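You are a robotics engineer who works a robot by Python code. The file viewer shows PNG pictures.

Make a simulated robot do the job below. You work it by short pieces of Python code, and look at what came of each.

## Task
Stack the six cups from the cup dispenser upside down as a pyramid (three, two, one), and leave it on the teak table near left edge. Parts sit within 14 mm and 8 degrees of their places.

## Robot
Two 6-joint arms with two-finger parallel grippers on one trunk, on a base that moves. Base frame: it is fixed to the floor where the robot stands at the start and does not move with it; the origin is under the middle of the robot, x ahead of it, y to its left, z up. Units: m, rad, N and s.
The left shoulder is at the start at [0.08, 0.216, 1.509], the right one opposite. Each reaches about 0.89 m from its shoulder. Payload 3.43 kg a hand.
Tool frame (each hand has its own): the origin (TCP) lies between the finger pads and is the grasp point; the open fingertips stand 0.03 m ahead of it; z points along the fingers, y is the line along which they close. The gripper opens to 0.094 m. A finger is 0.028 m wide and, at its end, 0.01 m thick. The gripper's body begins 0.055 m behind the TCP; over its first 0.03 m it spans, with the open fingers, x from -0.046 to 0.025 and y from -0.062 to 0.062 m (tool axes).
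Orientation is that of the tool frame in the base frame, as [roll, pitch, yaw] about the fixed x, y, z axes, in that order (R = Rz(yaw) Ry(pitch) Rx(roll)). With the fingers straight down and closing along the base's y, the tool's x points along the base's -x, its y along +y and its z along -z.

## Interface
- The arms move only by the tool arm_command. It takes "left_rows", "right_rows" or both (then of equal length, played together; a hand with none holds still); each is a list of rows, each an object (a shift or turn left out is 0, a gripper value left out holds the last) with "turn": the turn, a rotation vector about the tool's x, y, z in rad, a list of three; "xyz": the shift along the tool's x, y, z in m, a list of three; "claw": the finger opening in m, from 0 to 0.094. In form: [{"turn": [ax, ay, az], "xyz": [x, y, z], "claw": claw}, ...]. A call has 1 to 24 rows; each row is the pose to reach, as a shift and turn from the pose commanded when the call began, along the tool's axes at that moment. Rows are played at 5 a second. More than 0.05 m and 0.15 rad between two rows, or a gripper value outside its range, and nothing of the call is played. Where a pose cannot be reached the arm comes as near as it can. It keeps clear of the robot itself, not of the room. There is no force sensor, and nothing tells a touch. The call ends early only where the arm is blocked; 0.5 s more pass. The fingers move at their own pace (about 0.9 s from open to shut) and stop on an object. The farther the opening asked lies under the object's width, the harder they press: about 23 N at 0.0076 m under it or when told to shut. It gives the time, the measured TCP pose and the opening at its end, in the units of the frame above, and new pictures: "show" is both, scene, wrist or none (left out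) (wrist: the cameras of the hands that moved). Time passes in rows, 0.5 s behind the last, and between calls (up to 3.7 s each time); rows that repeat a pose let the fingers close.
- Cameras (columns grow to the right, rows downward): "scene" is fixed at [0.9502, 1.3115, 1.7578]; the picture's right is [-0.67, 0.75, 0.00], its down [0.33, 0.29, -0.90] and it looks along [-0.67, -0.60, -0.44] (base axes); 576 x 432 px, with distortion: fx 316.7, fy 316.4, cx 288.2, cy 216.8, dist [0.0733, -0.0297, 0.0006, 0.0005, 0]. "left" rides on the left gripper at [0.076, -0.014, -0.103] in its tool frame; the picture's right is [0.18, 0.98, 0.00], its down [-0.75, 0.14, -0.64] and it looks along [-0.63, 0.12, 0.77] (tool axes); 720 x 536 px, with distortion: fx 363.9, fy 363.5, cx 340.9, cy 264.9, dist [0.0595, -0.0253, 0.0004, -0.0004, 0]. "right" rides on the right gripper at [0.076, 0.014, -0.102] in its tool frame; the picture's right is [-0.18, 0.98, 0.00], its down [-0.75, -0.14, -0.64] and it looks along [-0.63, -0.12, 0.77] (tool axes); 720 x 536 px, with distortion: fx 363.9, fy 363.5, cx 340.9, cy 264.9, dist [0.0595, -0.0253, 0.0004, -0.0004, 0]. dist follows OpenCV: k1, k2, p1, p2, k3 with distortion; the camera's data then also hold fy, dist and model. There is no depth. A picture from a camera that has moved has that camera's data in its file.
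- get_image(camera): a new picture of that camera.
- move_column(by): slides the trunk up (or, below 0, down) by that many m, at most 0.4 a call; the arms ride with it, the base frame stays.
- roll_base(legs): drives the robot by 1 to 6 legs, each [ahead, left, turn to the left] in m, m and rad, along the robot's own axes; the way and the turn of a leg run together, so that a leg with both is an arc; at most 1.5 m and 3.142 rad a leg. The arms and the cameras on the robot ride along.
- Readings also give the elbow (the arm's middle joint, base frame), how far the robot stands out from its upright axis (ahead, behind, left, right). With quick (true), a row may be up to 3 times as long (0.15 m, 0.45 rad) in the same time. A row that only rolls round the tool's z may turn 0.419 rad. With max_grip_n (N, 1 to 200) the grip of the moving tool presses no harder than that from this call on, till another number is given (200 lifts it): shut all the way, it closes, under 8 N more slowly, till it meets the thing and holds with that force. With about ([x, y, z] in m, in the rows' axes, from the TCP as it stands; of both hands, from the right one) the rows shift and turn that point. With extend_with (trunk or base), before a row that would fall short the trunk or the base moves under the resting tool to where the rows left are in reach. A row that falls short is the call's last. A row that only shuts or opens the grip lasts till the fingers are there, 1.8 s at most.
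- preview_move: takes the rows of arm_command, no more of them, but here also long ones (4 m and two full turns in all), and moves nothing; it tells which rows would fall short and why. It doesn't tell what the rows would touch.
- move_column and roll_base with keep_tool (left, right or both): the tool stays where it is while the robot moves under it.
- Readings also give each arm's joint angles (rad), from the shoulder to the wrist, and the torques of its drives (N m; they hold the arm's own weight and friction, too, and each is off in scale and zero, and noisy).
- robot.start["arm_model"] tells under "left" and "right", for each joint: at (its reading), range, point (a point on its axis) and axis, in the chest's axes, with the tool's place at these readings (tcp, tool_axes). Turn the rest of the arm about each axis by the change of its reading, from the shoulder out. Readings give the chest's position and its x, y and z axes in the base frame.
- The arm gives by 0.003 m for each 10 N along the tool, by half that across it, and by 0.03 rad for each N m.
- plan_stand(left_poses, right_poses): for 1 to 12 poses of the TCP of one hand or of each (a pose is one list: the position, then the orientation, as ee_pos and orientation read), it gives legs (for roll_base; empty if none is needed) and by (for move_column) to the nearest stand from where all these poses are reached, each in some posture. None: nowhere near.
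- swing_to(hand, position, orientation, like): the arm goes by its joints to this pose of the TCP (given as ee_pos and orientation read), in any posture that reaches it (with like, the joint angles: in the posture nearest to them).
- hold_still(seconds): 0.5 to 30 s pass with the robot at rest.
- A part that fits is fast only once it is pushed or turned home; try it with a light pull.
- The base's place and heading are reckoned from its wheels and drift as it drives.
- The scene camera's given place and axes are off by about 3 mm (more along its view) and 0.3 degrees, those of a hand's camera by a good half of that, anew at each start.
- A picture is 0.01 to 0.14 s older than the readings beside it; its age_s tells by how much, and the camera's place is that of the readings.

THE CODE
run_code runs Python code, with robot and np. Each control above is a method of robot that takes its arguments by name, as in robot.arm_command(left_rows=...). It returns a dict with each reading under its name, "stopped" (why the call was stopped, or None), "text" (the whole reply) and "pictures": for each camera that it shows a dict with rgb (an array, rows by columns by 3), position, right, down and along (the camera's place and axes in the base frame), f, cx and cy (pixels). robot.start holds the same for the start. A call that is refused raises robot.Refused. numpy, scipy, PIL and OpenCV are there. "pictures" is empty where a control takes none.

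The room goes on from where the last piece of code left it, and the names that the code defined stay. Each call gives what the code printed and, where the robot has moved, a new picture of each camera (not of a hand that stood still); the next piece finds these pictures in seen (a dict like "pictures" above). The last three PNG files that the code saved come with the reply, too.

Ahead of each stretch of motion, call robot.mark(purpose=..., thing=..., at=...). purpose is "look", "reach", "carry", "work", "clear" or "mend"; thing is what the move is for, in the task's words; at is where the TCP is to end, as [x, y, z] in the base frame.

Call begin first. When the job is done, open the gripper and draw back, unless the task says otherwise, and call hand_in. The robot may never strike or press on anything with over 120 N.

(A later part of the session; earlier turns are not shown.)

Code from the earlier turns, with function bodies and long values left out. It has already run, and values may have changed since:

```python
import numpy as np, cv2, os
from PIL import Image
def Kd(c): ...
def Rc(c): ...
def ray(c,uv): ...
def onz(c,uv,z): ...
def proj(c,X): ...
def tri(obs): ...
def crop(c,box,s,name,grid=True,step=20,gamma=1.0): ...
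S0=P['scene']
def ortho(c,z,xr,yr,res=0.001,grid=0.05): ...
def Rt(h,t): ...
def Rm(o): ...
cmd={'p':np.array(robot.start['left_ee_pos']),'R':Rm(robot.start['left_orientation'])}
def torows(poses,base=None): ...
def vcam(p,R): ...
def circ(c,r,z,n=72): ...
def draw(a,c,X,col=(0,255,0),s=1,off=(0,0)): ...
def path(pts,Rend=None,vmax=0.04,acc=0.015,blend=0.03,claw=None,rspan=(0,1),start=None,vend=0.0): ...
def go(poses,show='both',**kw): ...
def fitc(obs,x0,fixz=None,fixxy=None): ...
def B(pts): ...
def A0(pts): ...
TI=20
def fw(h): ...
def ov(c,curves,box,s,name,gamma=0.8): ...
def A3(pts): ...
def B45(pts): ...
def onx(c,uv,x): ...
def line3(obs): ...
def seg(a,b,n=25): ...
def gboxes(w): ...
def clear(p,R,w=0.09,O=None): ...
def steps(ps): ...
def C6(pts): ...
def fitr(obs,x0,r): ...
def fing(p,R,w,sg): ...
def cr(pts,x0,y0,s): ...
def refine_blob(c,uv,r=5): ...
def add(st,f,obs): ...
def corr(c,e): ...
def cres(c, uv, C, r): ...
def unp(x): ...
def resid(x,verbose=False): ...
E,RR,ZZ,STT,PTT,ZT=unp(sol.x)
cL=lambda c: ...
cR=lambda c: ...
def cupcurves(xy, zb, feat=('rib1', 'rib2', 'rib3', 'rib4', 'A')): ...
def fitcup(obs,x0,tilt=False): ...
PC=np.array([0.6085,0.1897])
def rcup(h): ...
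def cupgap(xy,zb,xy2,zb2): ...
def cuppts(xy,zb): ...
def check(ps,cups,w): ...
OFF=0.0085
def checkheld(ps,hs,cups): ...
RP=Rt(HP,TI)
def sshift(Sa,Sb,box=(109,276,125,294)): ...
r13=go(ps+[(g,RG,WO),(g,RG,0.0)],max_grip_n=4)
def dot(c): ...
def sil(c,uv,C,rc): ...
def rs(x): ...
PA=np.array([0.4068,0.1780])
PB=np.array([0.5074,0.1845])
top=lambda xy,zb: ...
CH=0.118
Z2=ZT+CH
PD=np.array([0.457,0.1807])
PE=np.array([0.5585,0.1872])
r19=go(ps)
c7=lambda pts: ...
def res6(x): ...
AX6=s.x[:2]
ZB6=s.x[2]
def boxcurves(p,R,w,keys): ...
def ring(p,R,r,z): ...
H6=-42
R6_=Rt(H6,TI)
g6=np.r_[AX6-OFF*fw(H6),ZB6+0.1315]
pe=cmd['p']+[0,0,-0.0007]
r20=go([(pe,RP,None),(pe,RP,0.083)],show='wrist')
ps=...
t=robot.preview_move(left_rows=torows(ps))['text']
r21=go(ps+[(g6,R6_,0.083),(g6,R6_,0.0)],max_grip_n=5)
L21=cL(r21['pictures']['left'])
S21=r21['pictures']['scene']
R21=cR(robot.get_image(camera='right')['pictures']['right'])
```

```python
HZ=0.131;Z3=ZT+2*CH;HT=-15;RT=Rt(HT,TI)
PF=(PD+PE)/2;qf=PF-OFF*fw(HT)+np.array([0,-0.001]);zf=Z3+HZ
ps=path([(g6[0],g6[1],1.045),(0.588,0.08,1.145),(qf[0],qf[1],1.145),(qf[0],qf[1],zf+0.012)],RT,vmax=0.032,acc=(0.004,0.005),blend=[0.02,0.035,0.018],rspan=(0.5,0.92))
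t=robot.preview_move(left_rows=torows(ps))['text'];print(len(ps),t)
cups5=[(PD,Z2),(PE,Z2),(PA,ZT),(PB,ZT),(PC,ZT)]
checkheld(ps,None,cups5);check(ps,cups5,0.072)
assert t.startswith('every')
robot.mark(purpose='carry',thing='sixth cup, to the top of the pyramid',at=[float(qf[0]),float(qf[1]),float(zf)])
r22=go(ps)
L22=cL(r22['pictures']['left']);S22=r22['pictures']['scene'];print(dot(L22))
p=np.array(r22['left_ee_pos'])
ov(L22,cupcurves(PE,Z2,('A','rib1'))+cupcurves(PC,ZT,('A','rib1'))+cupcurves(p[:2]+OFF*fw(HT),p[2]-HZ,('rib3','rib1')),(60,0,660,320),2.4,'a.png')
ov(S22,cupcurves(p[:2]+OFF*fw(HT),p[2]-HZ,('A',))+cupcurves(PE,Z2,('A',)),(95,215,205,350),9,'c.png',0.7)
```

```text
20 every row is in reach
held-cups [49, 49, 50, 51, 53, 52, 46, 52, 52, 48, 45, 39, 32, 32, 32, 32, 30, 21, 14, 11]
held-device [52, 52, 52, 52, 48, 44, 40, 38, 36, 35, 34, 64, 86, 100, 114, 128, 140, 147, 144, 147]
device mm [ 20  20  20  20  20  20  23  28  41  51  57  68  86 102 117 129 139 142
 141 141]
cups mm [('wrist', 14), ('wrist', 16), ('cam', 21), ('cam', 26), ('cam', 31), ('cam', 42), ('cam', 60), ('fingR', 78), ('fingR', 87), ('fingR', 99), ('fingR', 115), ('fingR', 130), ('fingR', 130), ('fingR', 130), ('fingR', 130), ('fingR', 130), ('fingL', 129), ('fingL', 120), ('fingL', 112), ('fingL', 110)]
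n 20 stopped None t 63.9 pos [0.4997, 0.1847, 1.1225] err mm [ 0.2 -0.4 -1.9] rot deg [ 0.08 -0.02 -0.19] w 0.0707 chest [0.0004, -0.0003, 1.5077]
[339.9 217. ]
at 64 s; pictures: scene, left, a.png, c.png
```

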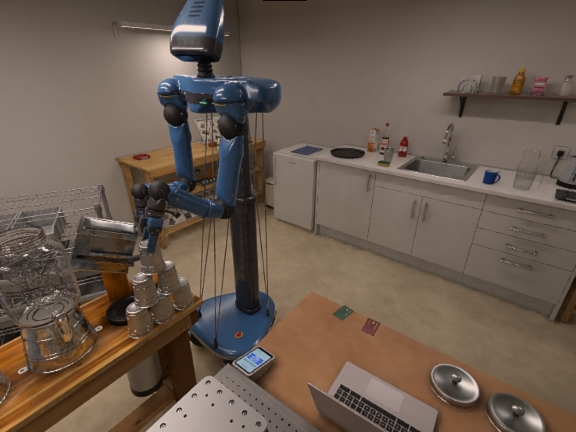

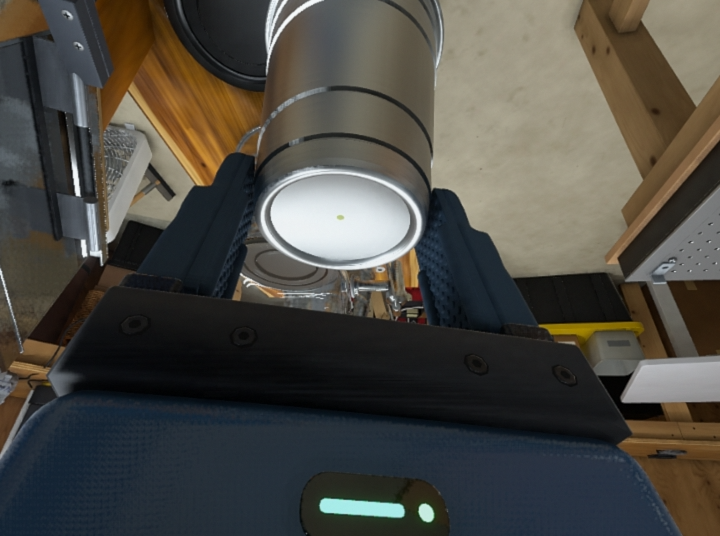

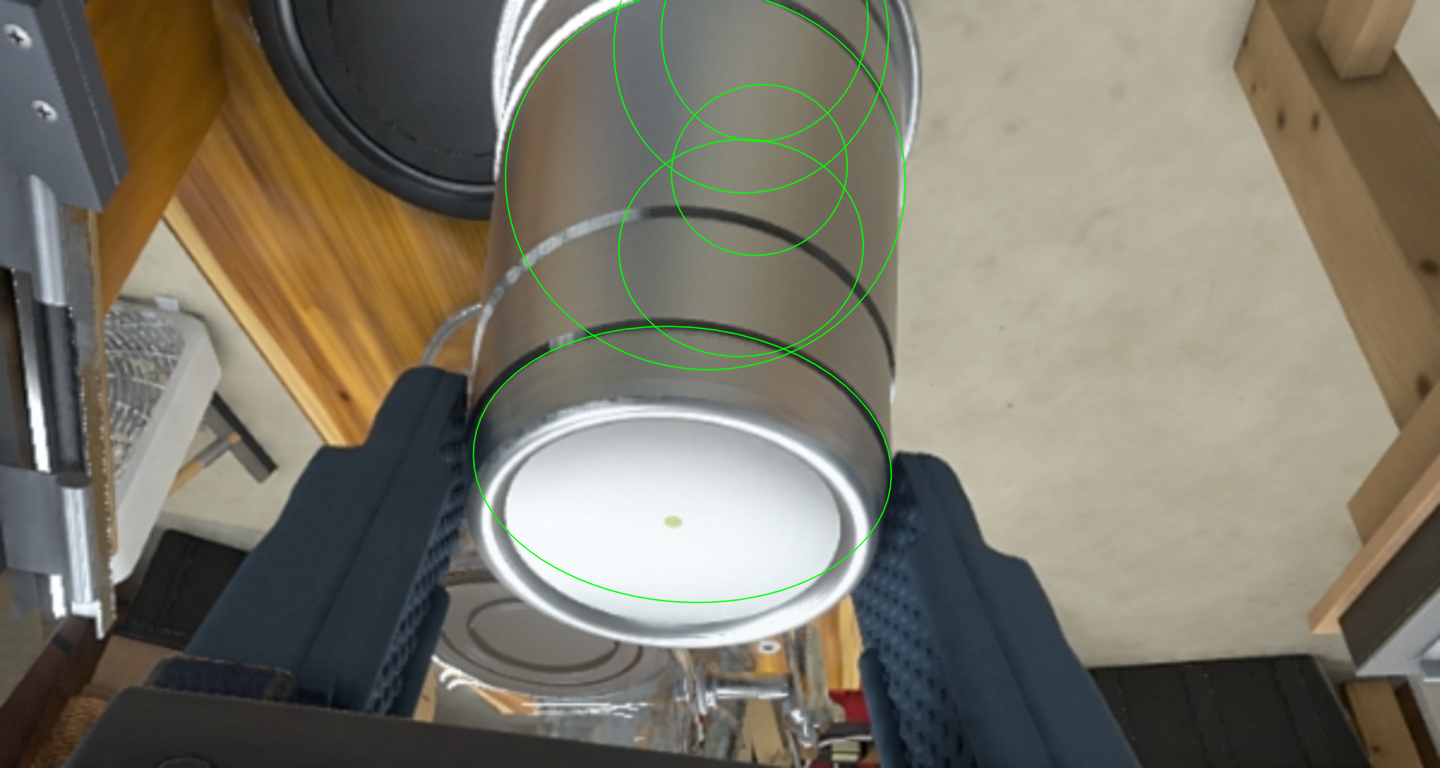

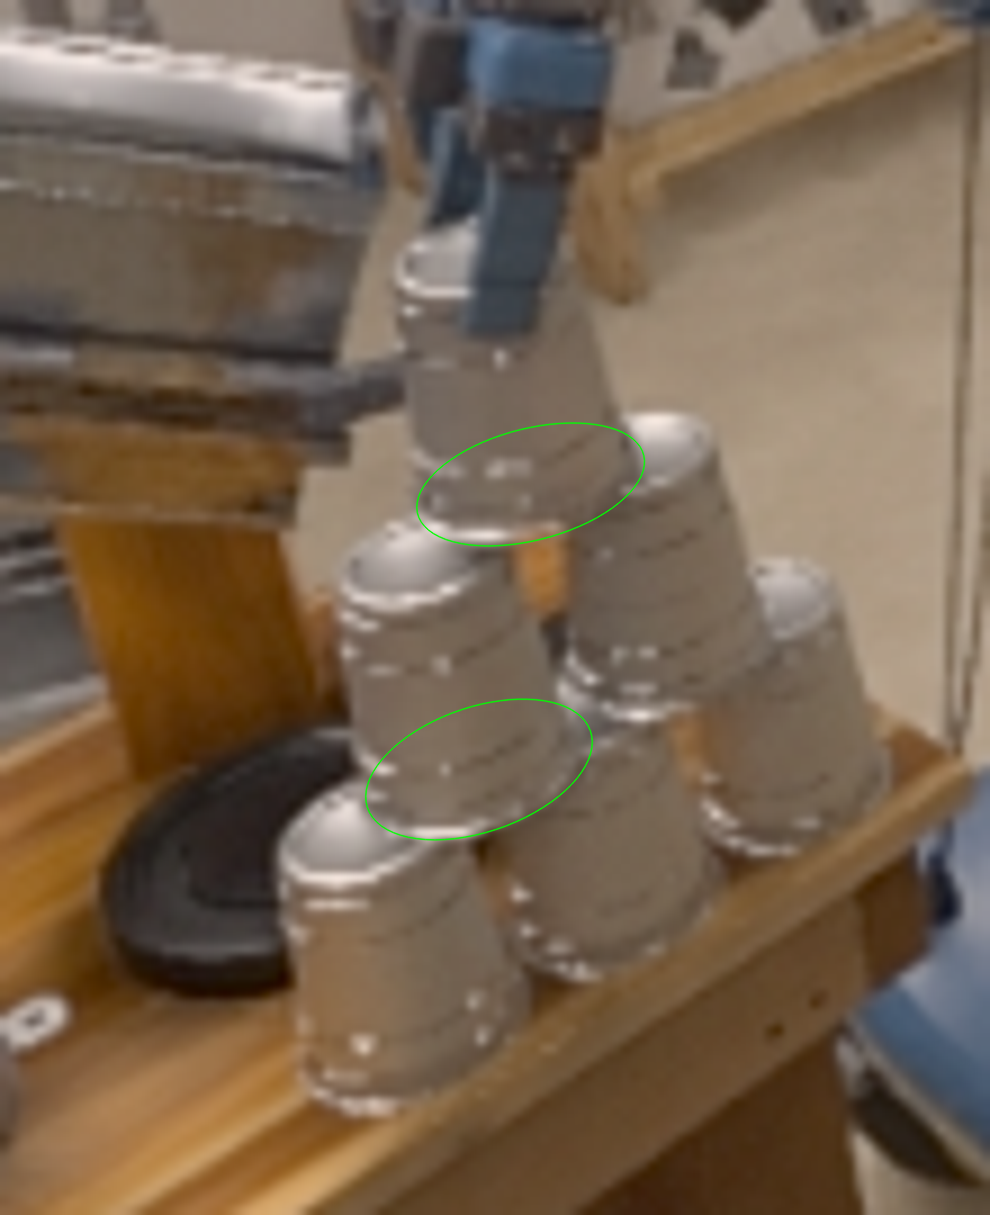

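```python
pf=np.r_[qf+[0,0.0003],zf+0.0008]
r23=go(path([pf],RT,vmax=0.005,acc=(0.004,0.0015))+[(pf,RT,None)],show='wrist');print(dot(r23['pictures']['left']))
robot.mark(purpose='clear',thing='top cup of the pyramid',at=[0.53,0.33,1.145])
r24=go([(pf,RT,0.094)],show='both');print(dot(r24['pictures']['left']))
crop(r24['pictures']['scene'],(95,215,205,350),9,'c.png',grid=False,gamma=0.7)
REND=Rt(0,22)
ps=path([(pf[0],pf[1],1.156),(0.53,0.33,1.15)],REND,vmax=0.035,acc=(0.008,0.01),blend=0.015,claw=0.094,rspan=(0.3,1))
check(ps,cups5+[(PF,Z3)],0.094);print(robot.preview_move(left_rows=torows(ps))['text'])
```

```text
n 6 stopped None t 65.2 pos [0.5002, 0.186, 1.1123] err mm [ 0.7  0.6 -0.9] rot deg [ 0.   -0.12 -0.21] w 0.0707 chest [0.0005, -0.0002, 1.5077]
[339.9 217. ]
n 1 stopped None t 66.2 pos [0.5003, 0.186, 1.112] err mm [ 0.8  0.6 -1.2] rot deg [ 0.   -0.12 -0.21] w 0.0935 chest [0.0003, -0.0002, 1.5077]
[339.8 216.6]
device mm [130 131 135 155 184 215 242 259 270 274]
cups mm [('fingR', 11), ('fingR', 12), ('fingR', 20), ('fingL', 22), ('fingL', 21), ('fingL', 19), ('fingL', 24), ('fingL', 41), ('fingL', 52), ('fingL', 57)]
every row is in reach
at 66 s; pictures: scene, left, c.png
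```

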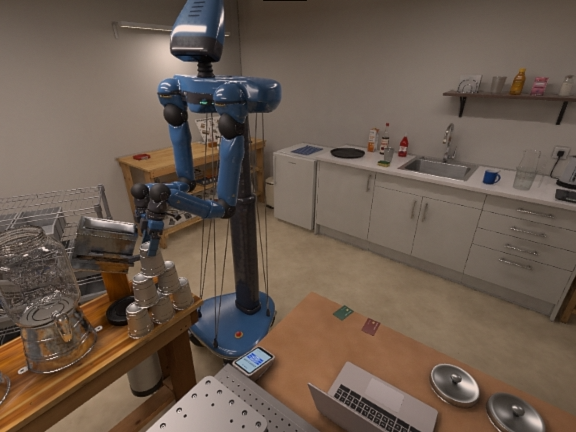

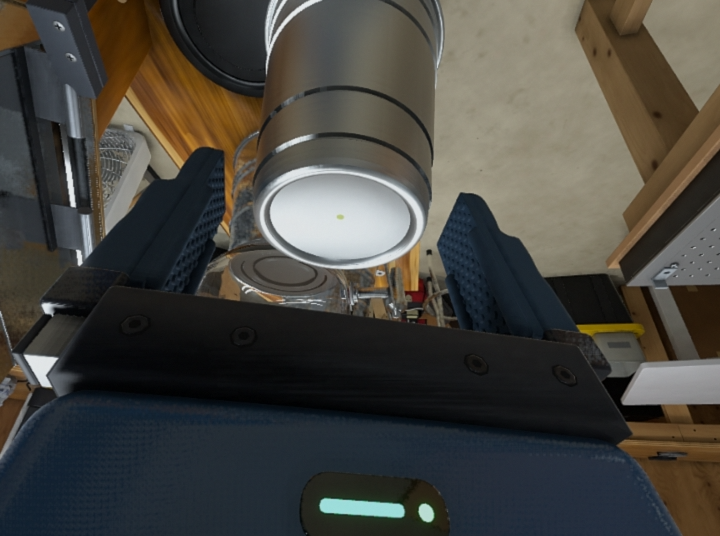

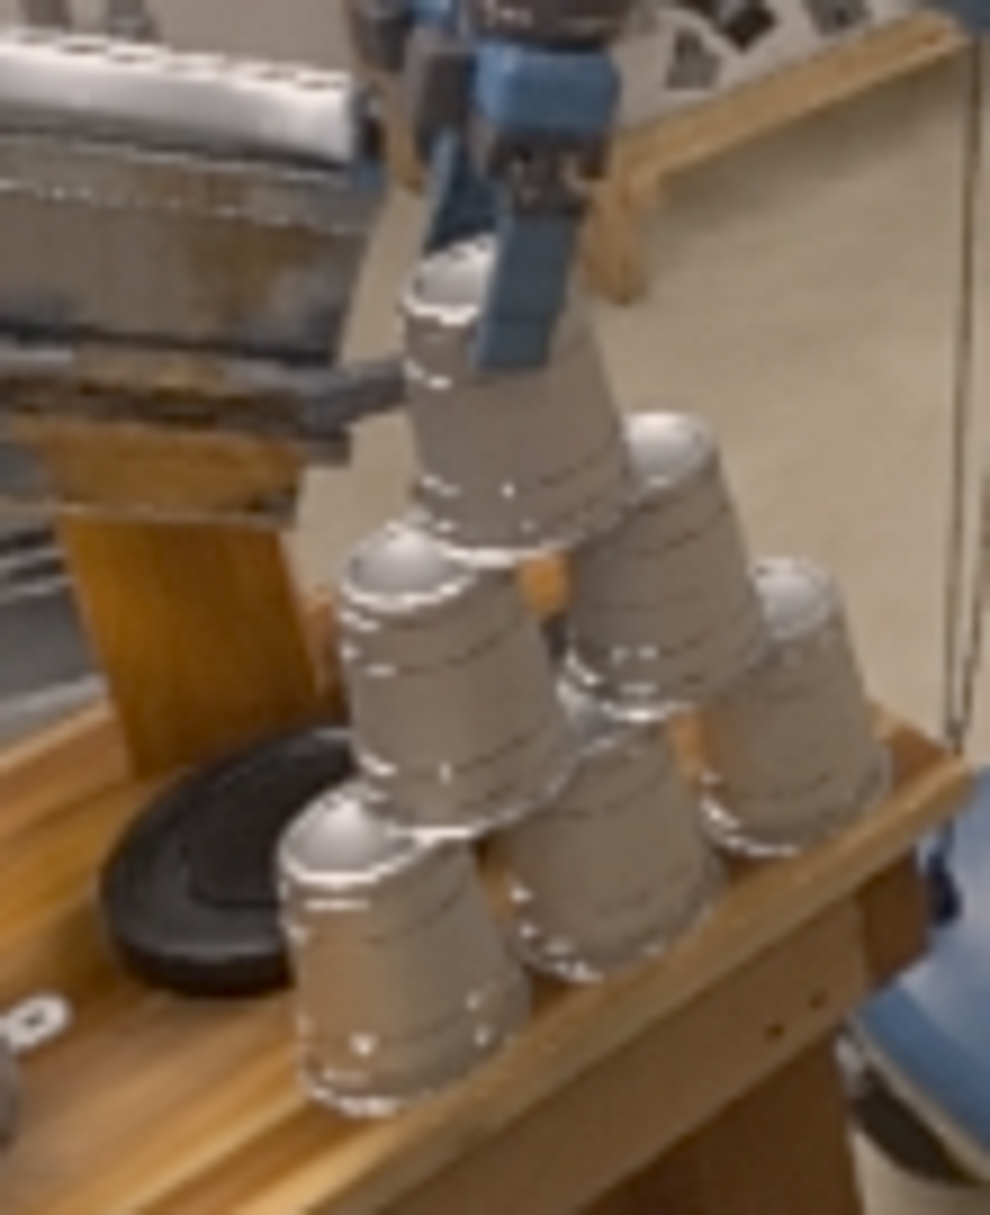

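```python
ps=path([(pf[0],pf[1],1.157),(0.53,0.33,1.155)],REND,vmax=0.03,acc=(0.005,0.01),blend=0.012,claw=0.094,rspan=(0.3,1))
t=robot.preview_move(left_rows=torows(ps))['text'];assert t.startswith('every'),t
r25=go(ps)
L25=cL(r25['pictures']['left']);S25=r25['pictures']['scene'];R25=cR(robot.get_image(camera='right')['pictures']['right'])
ALL=cups5+[(PF,Z3)]
# ideal pyramid through the bottom row
u=(PC-PA)/np.linalg.norm(PC-PA);m=(PA+PC)/2;s_=np.linalg.norm(PC-PA)/2
IDE=[(m+k*s_*u,z) for k,z in [(-1,ZT),(0,ZT),(1,ZT),(-.5,Z2),(.5,Z2),(0,Z3)]]
ov(S25,[circ(xy,0.032,z+CH) for xy,z in IDE],(95,215,205,350),9,'c.png',0.7)
ov(L25,sum([cupcurves(xy,z,('A','rib1')) for xy,z in IDE[1:]],[]),(0,0,320,300),4,'a.png')
ov(R25,sum([cupcurves(xy,z,('A',)) for xy,z in IDE[:5]],[]),(480,0,720,380),3,'b.png')
```

```text
n 11 stopped None t 68.9 pos [0.5304, 0.3296, 1.1544] err mm [ 0.4 -0.4 -0.6] rot deg [ 0.03  0.11 -0.02] w 0.0935 chest [0.0004, -0.0002, 1.5077]
at 69 s; pictures: scene, left, c.png, a.png, b.png
```

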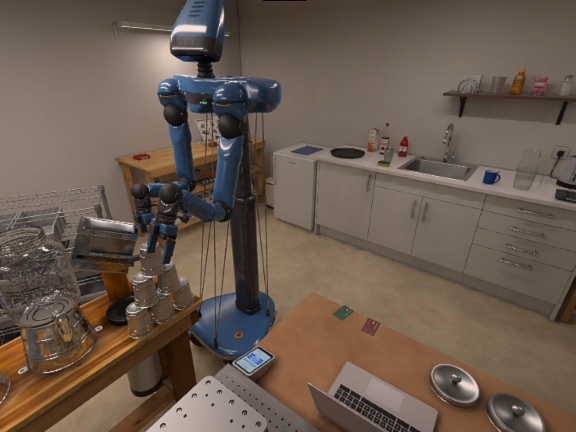

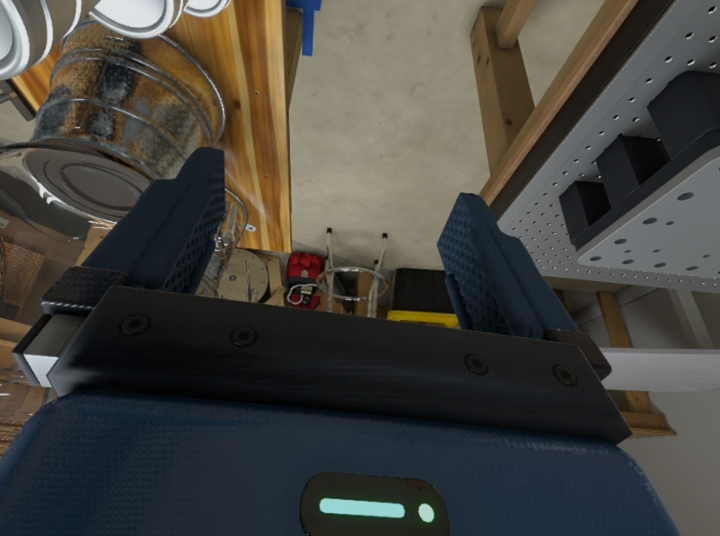

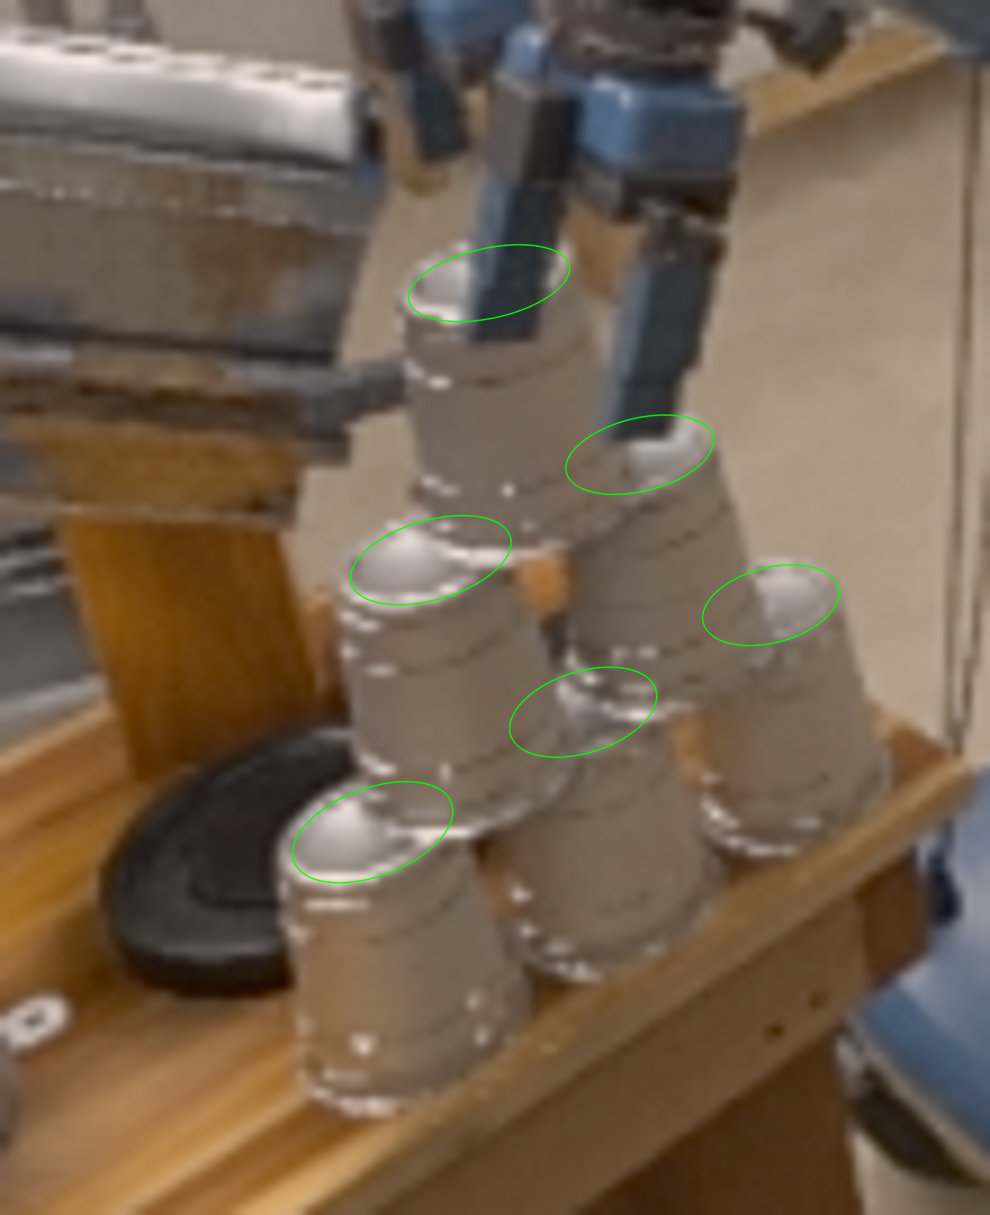

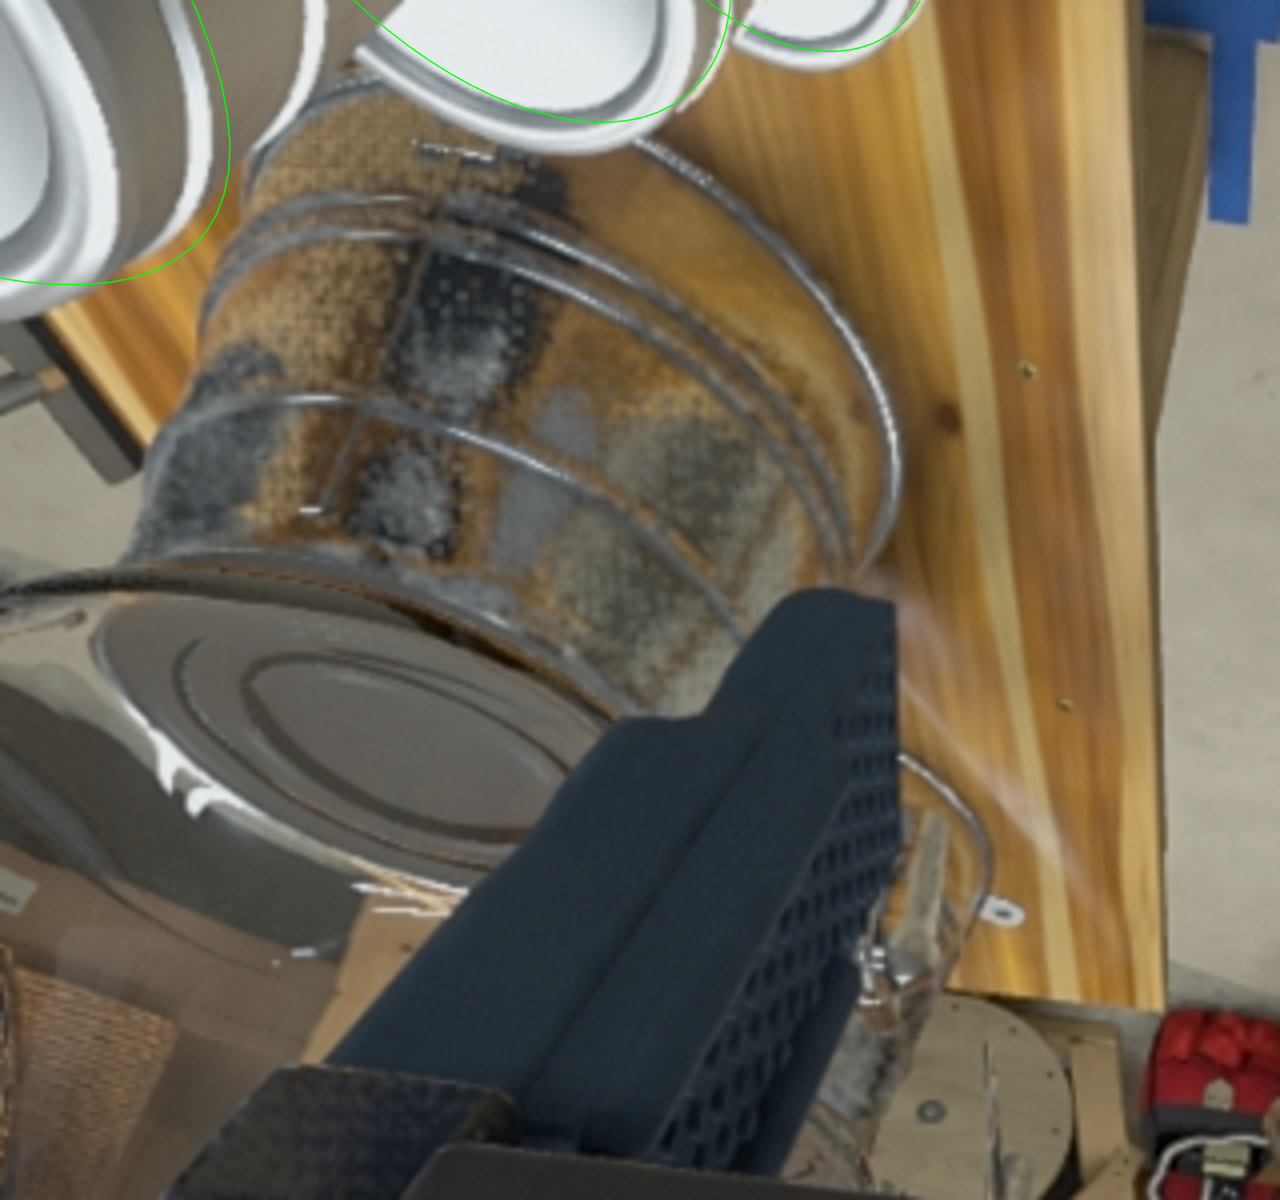

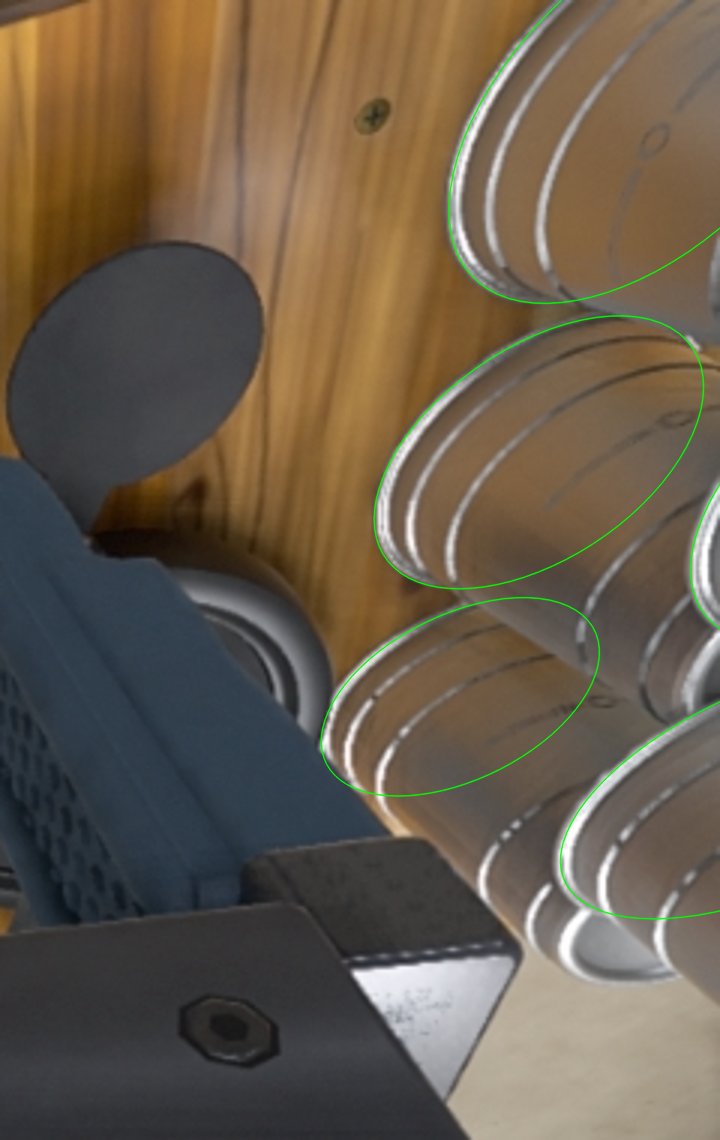

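```python
Sn=robot.get_image(camera='scene')['pictures']['scene']
a=cv2.GaussianBlur(S0['rgb'].astype('f4'),(0,0),0.8);b=cv2.GaussianBlur(Sn['rgb'].astype('f4'),(0,0),0.8)
b*=a.mean()/b.mean();d=np.clip(np.abs(a-b).max(2)*5,0,255).astype('u1')
Image.fromarray(np.hstack([Sn['rgb'],np.dstack([d]*3)])).resize((1728,648),Image.BICUBIC).save('a.png')
print(clear(cmd['p'],cmd['R'],0.094,np.vstack([cuppts(*c) for c in ALL])))
```

```text
{'body': np.float64(0.11978866772298181), 'carr': np.float64(0.1033909989882252), 'fingL': np.float64(0.05867625327809144), 'fingR': np.float64(0.16182515850027868), 'wrist': np.float64(0.1557124201624635), 'cam': np.float64(0.14087565127124768)}
at 69 s; pictures: a.png
```

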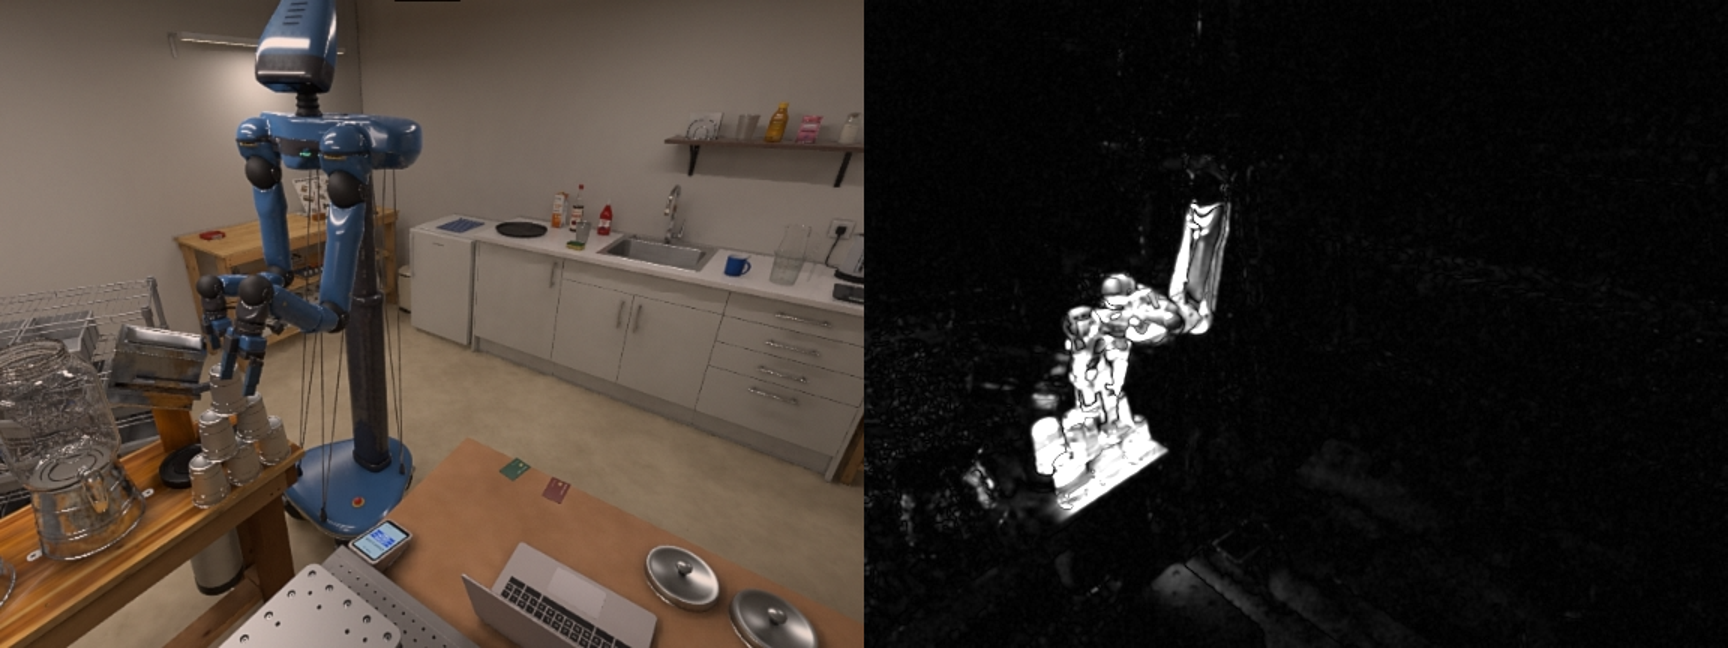

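Request:
hand_in()

```text
Handed in.
```

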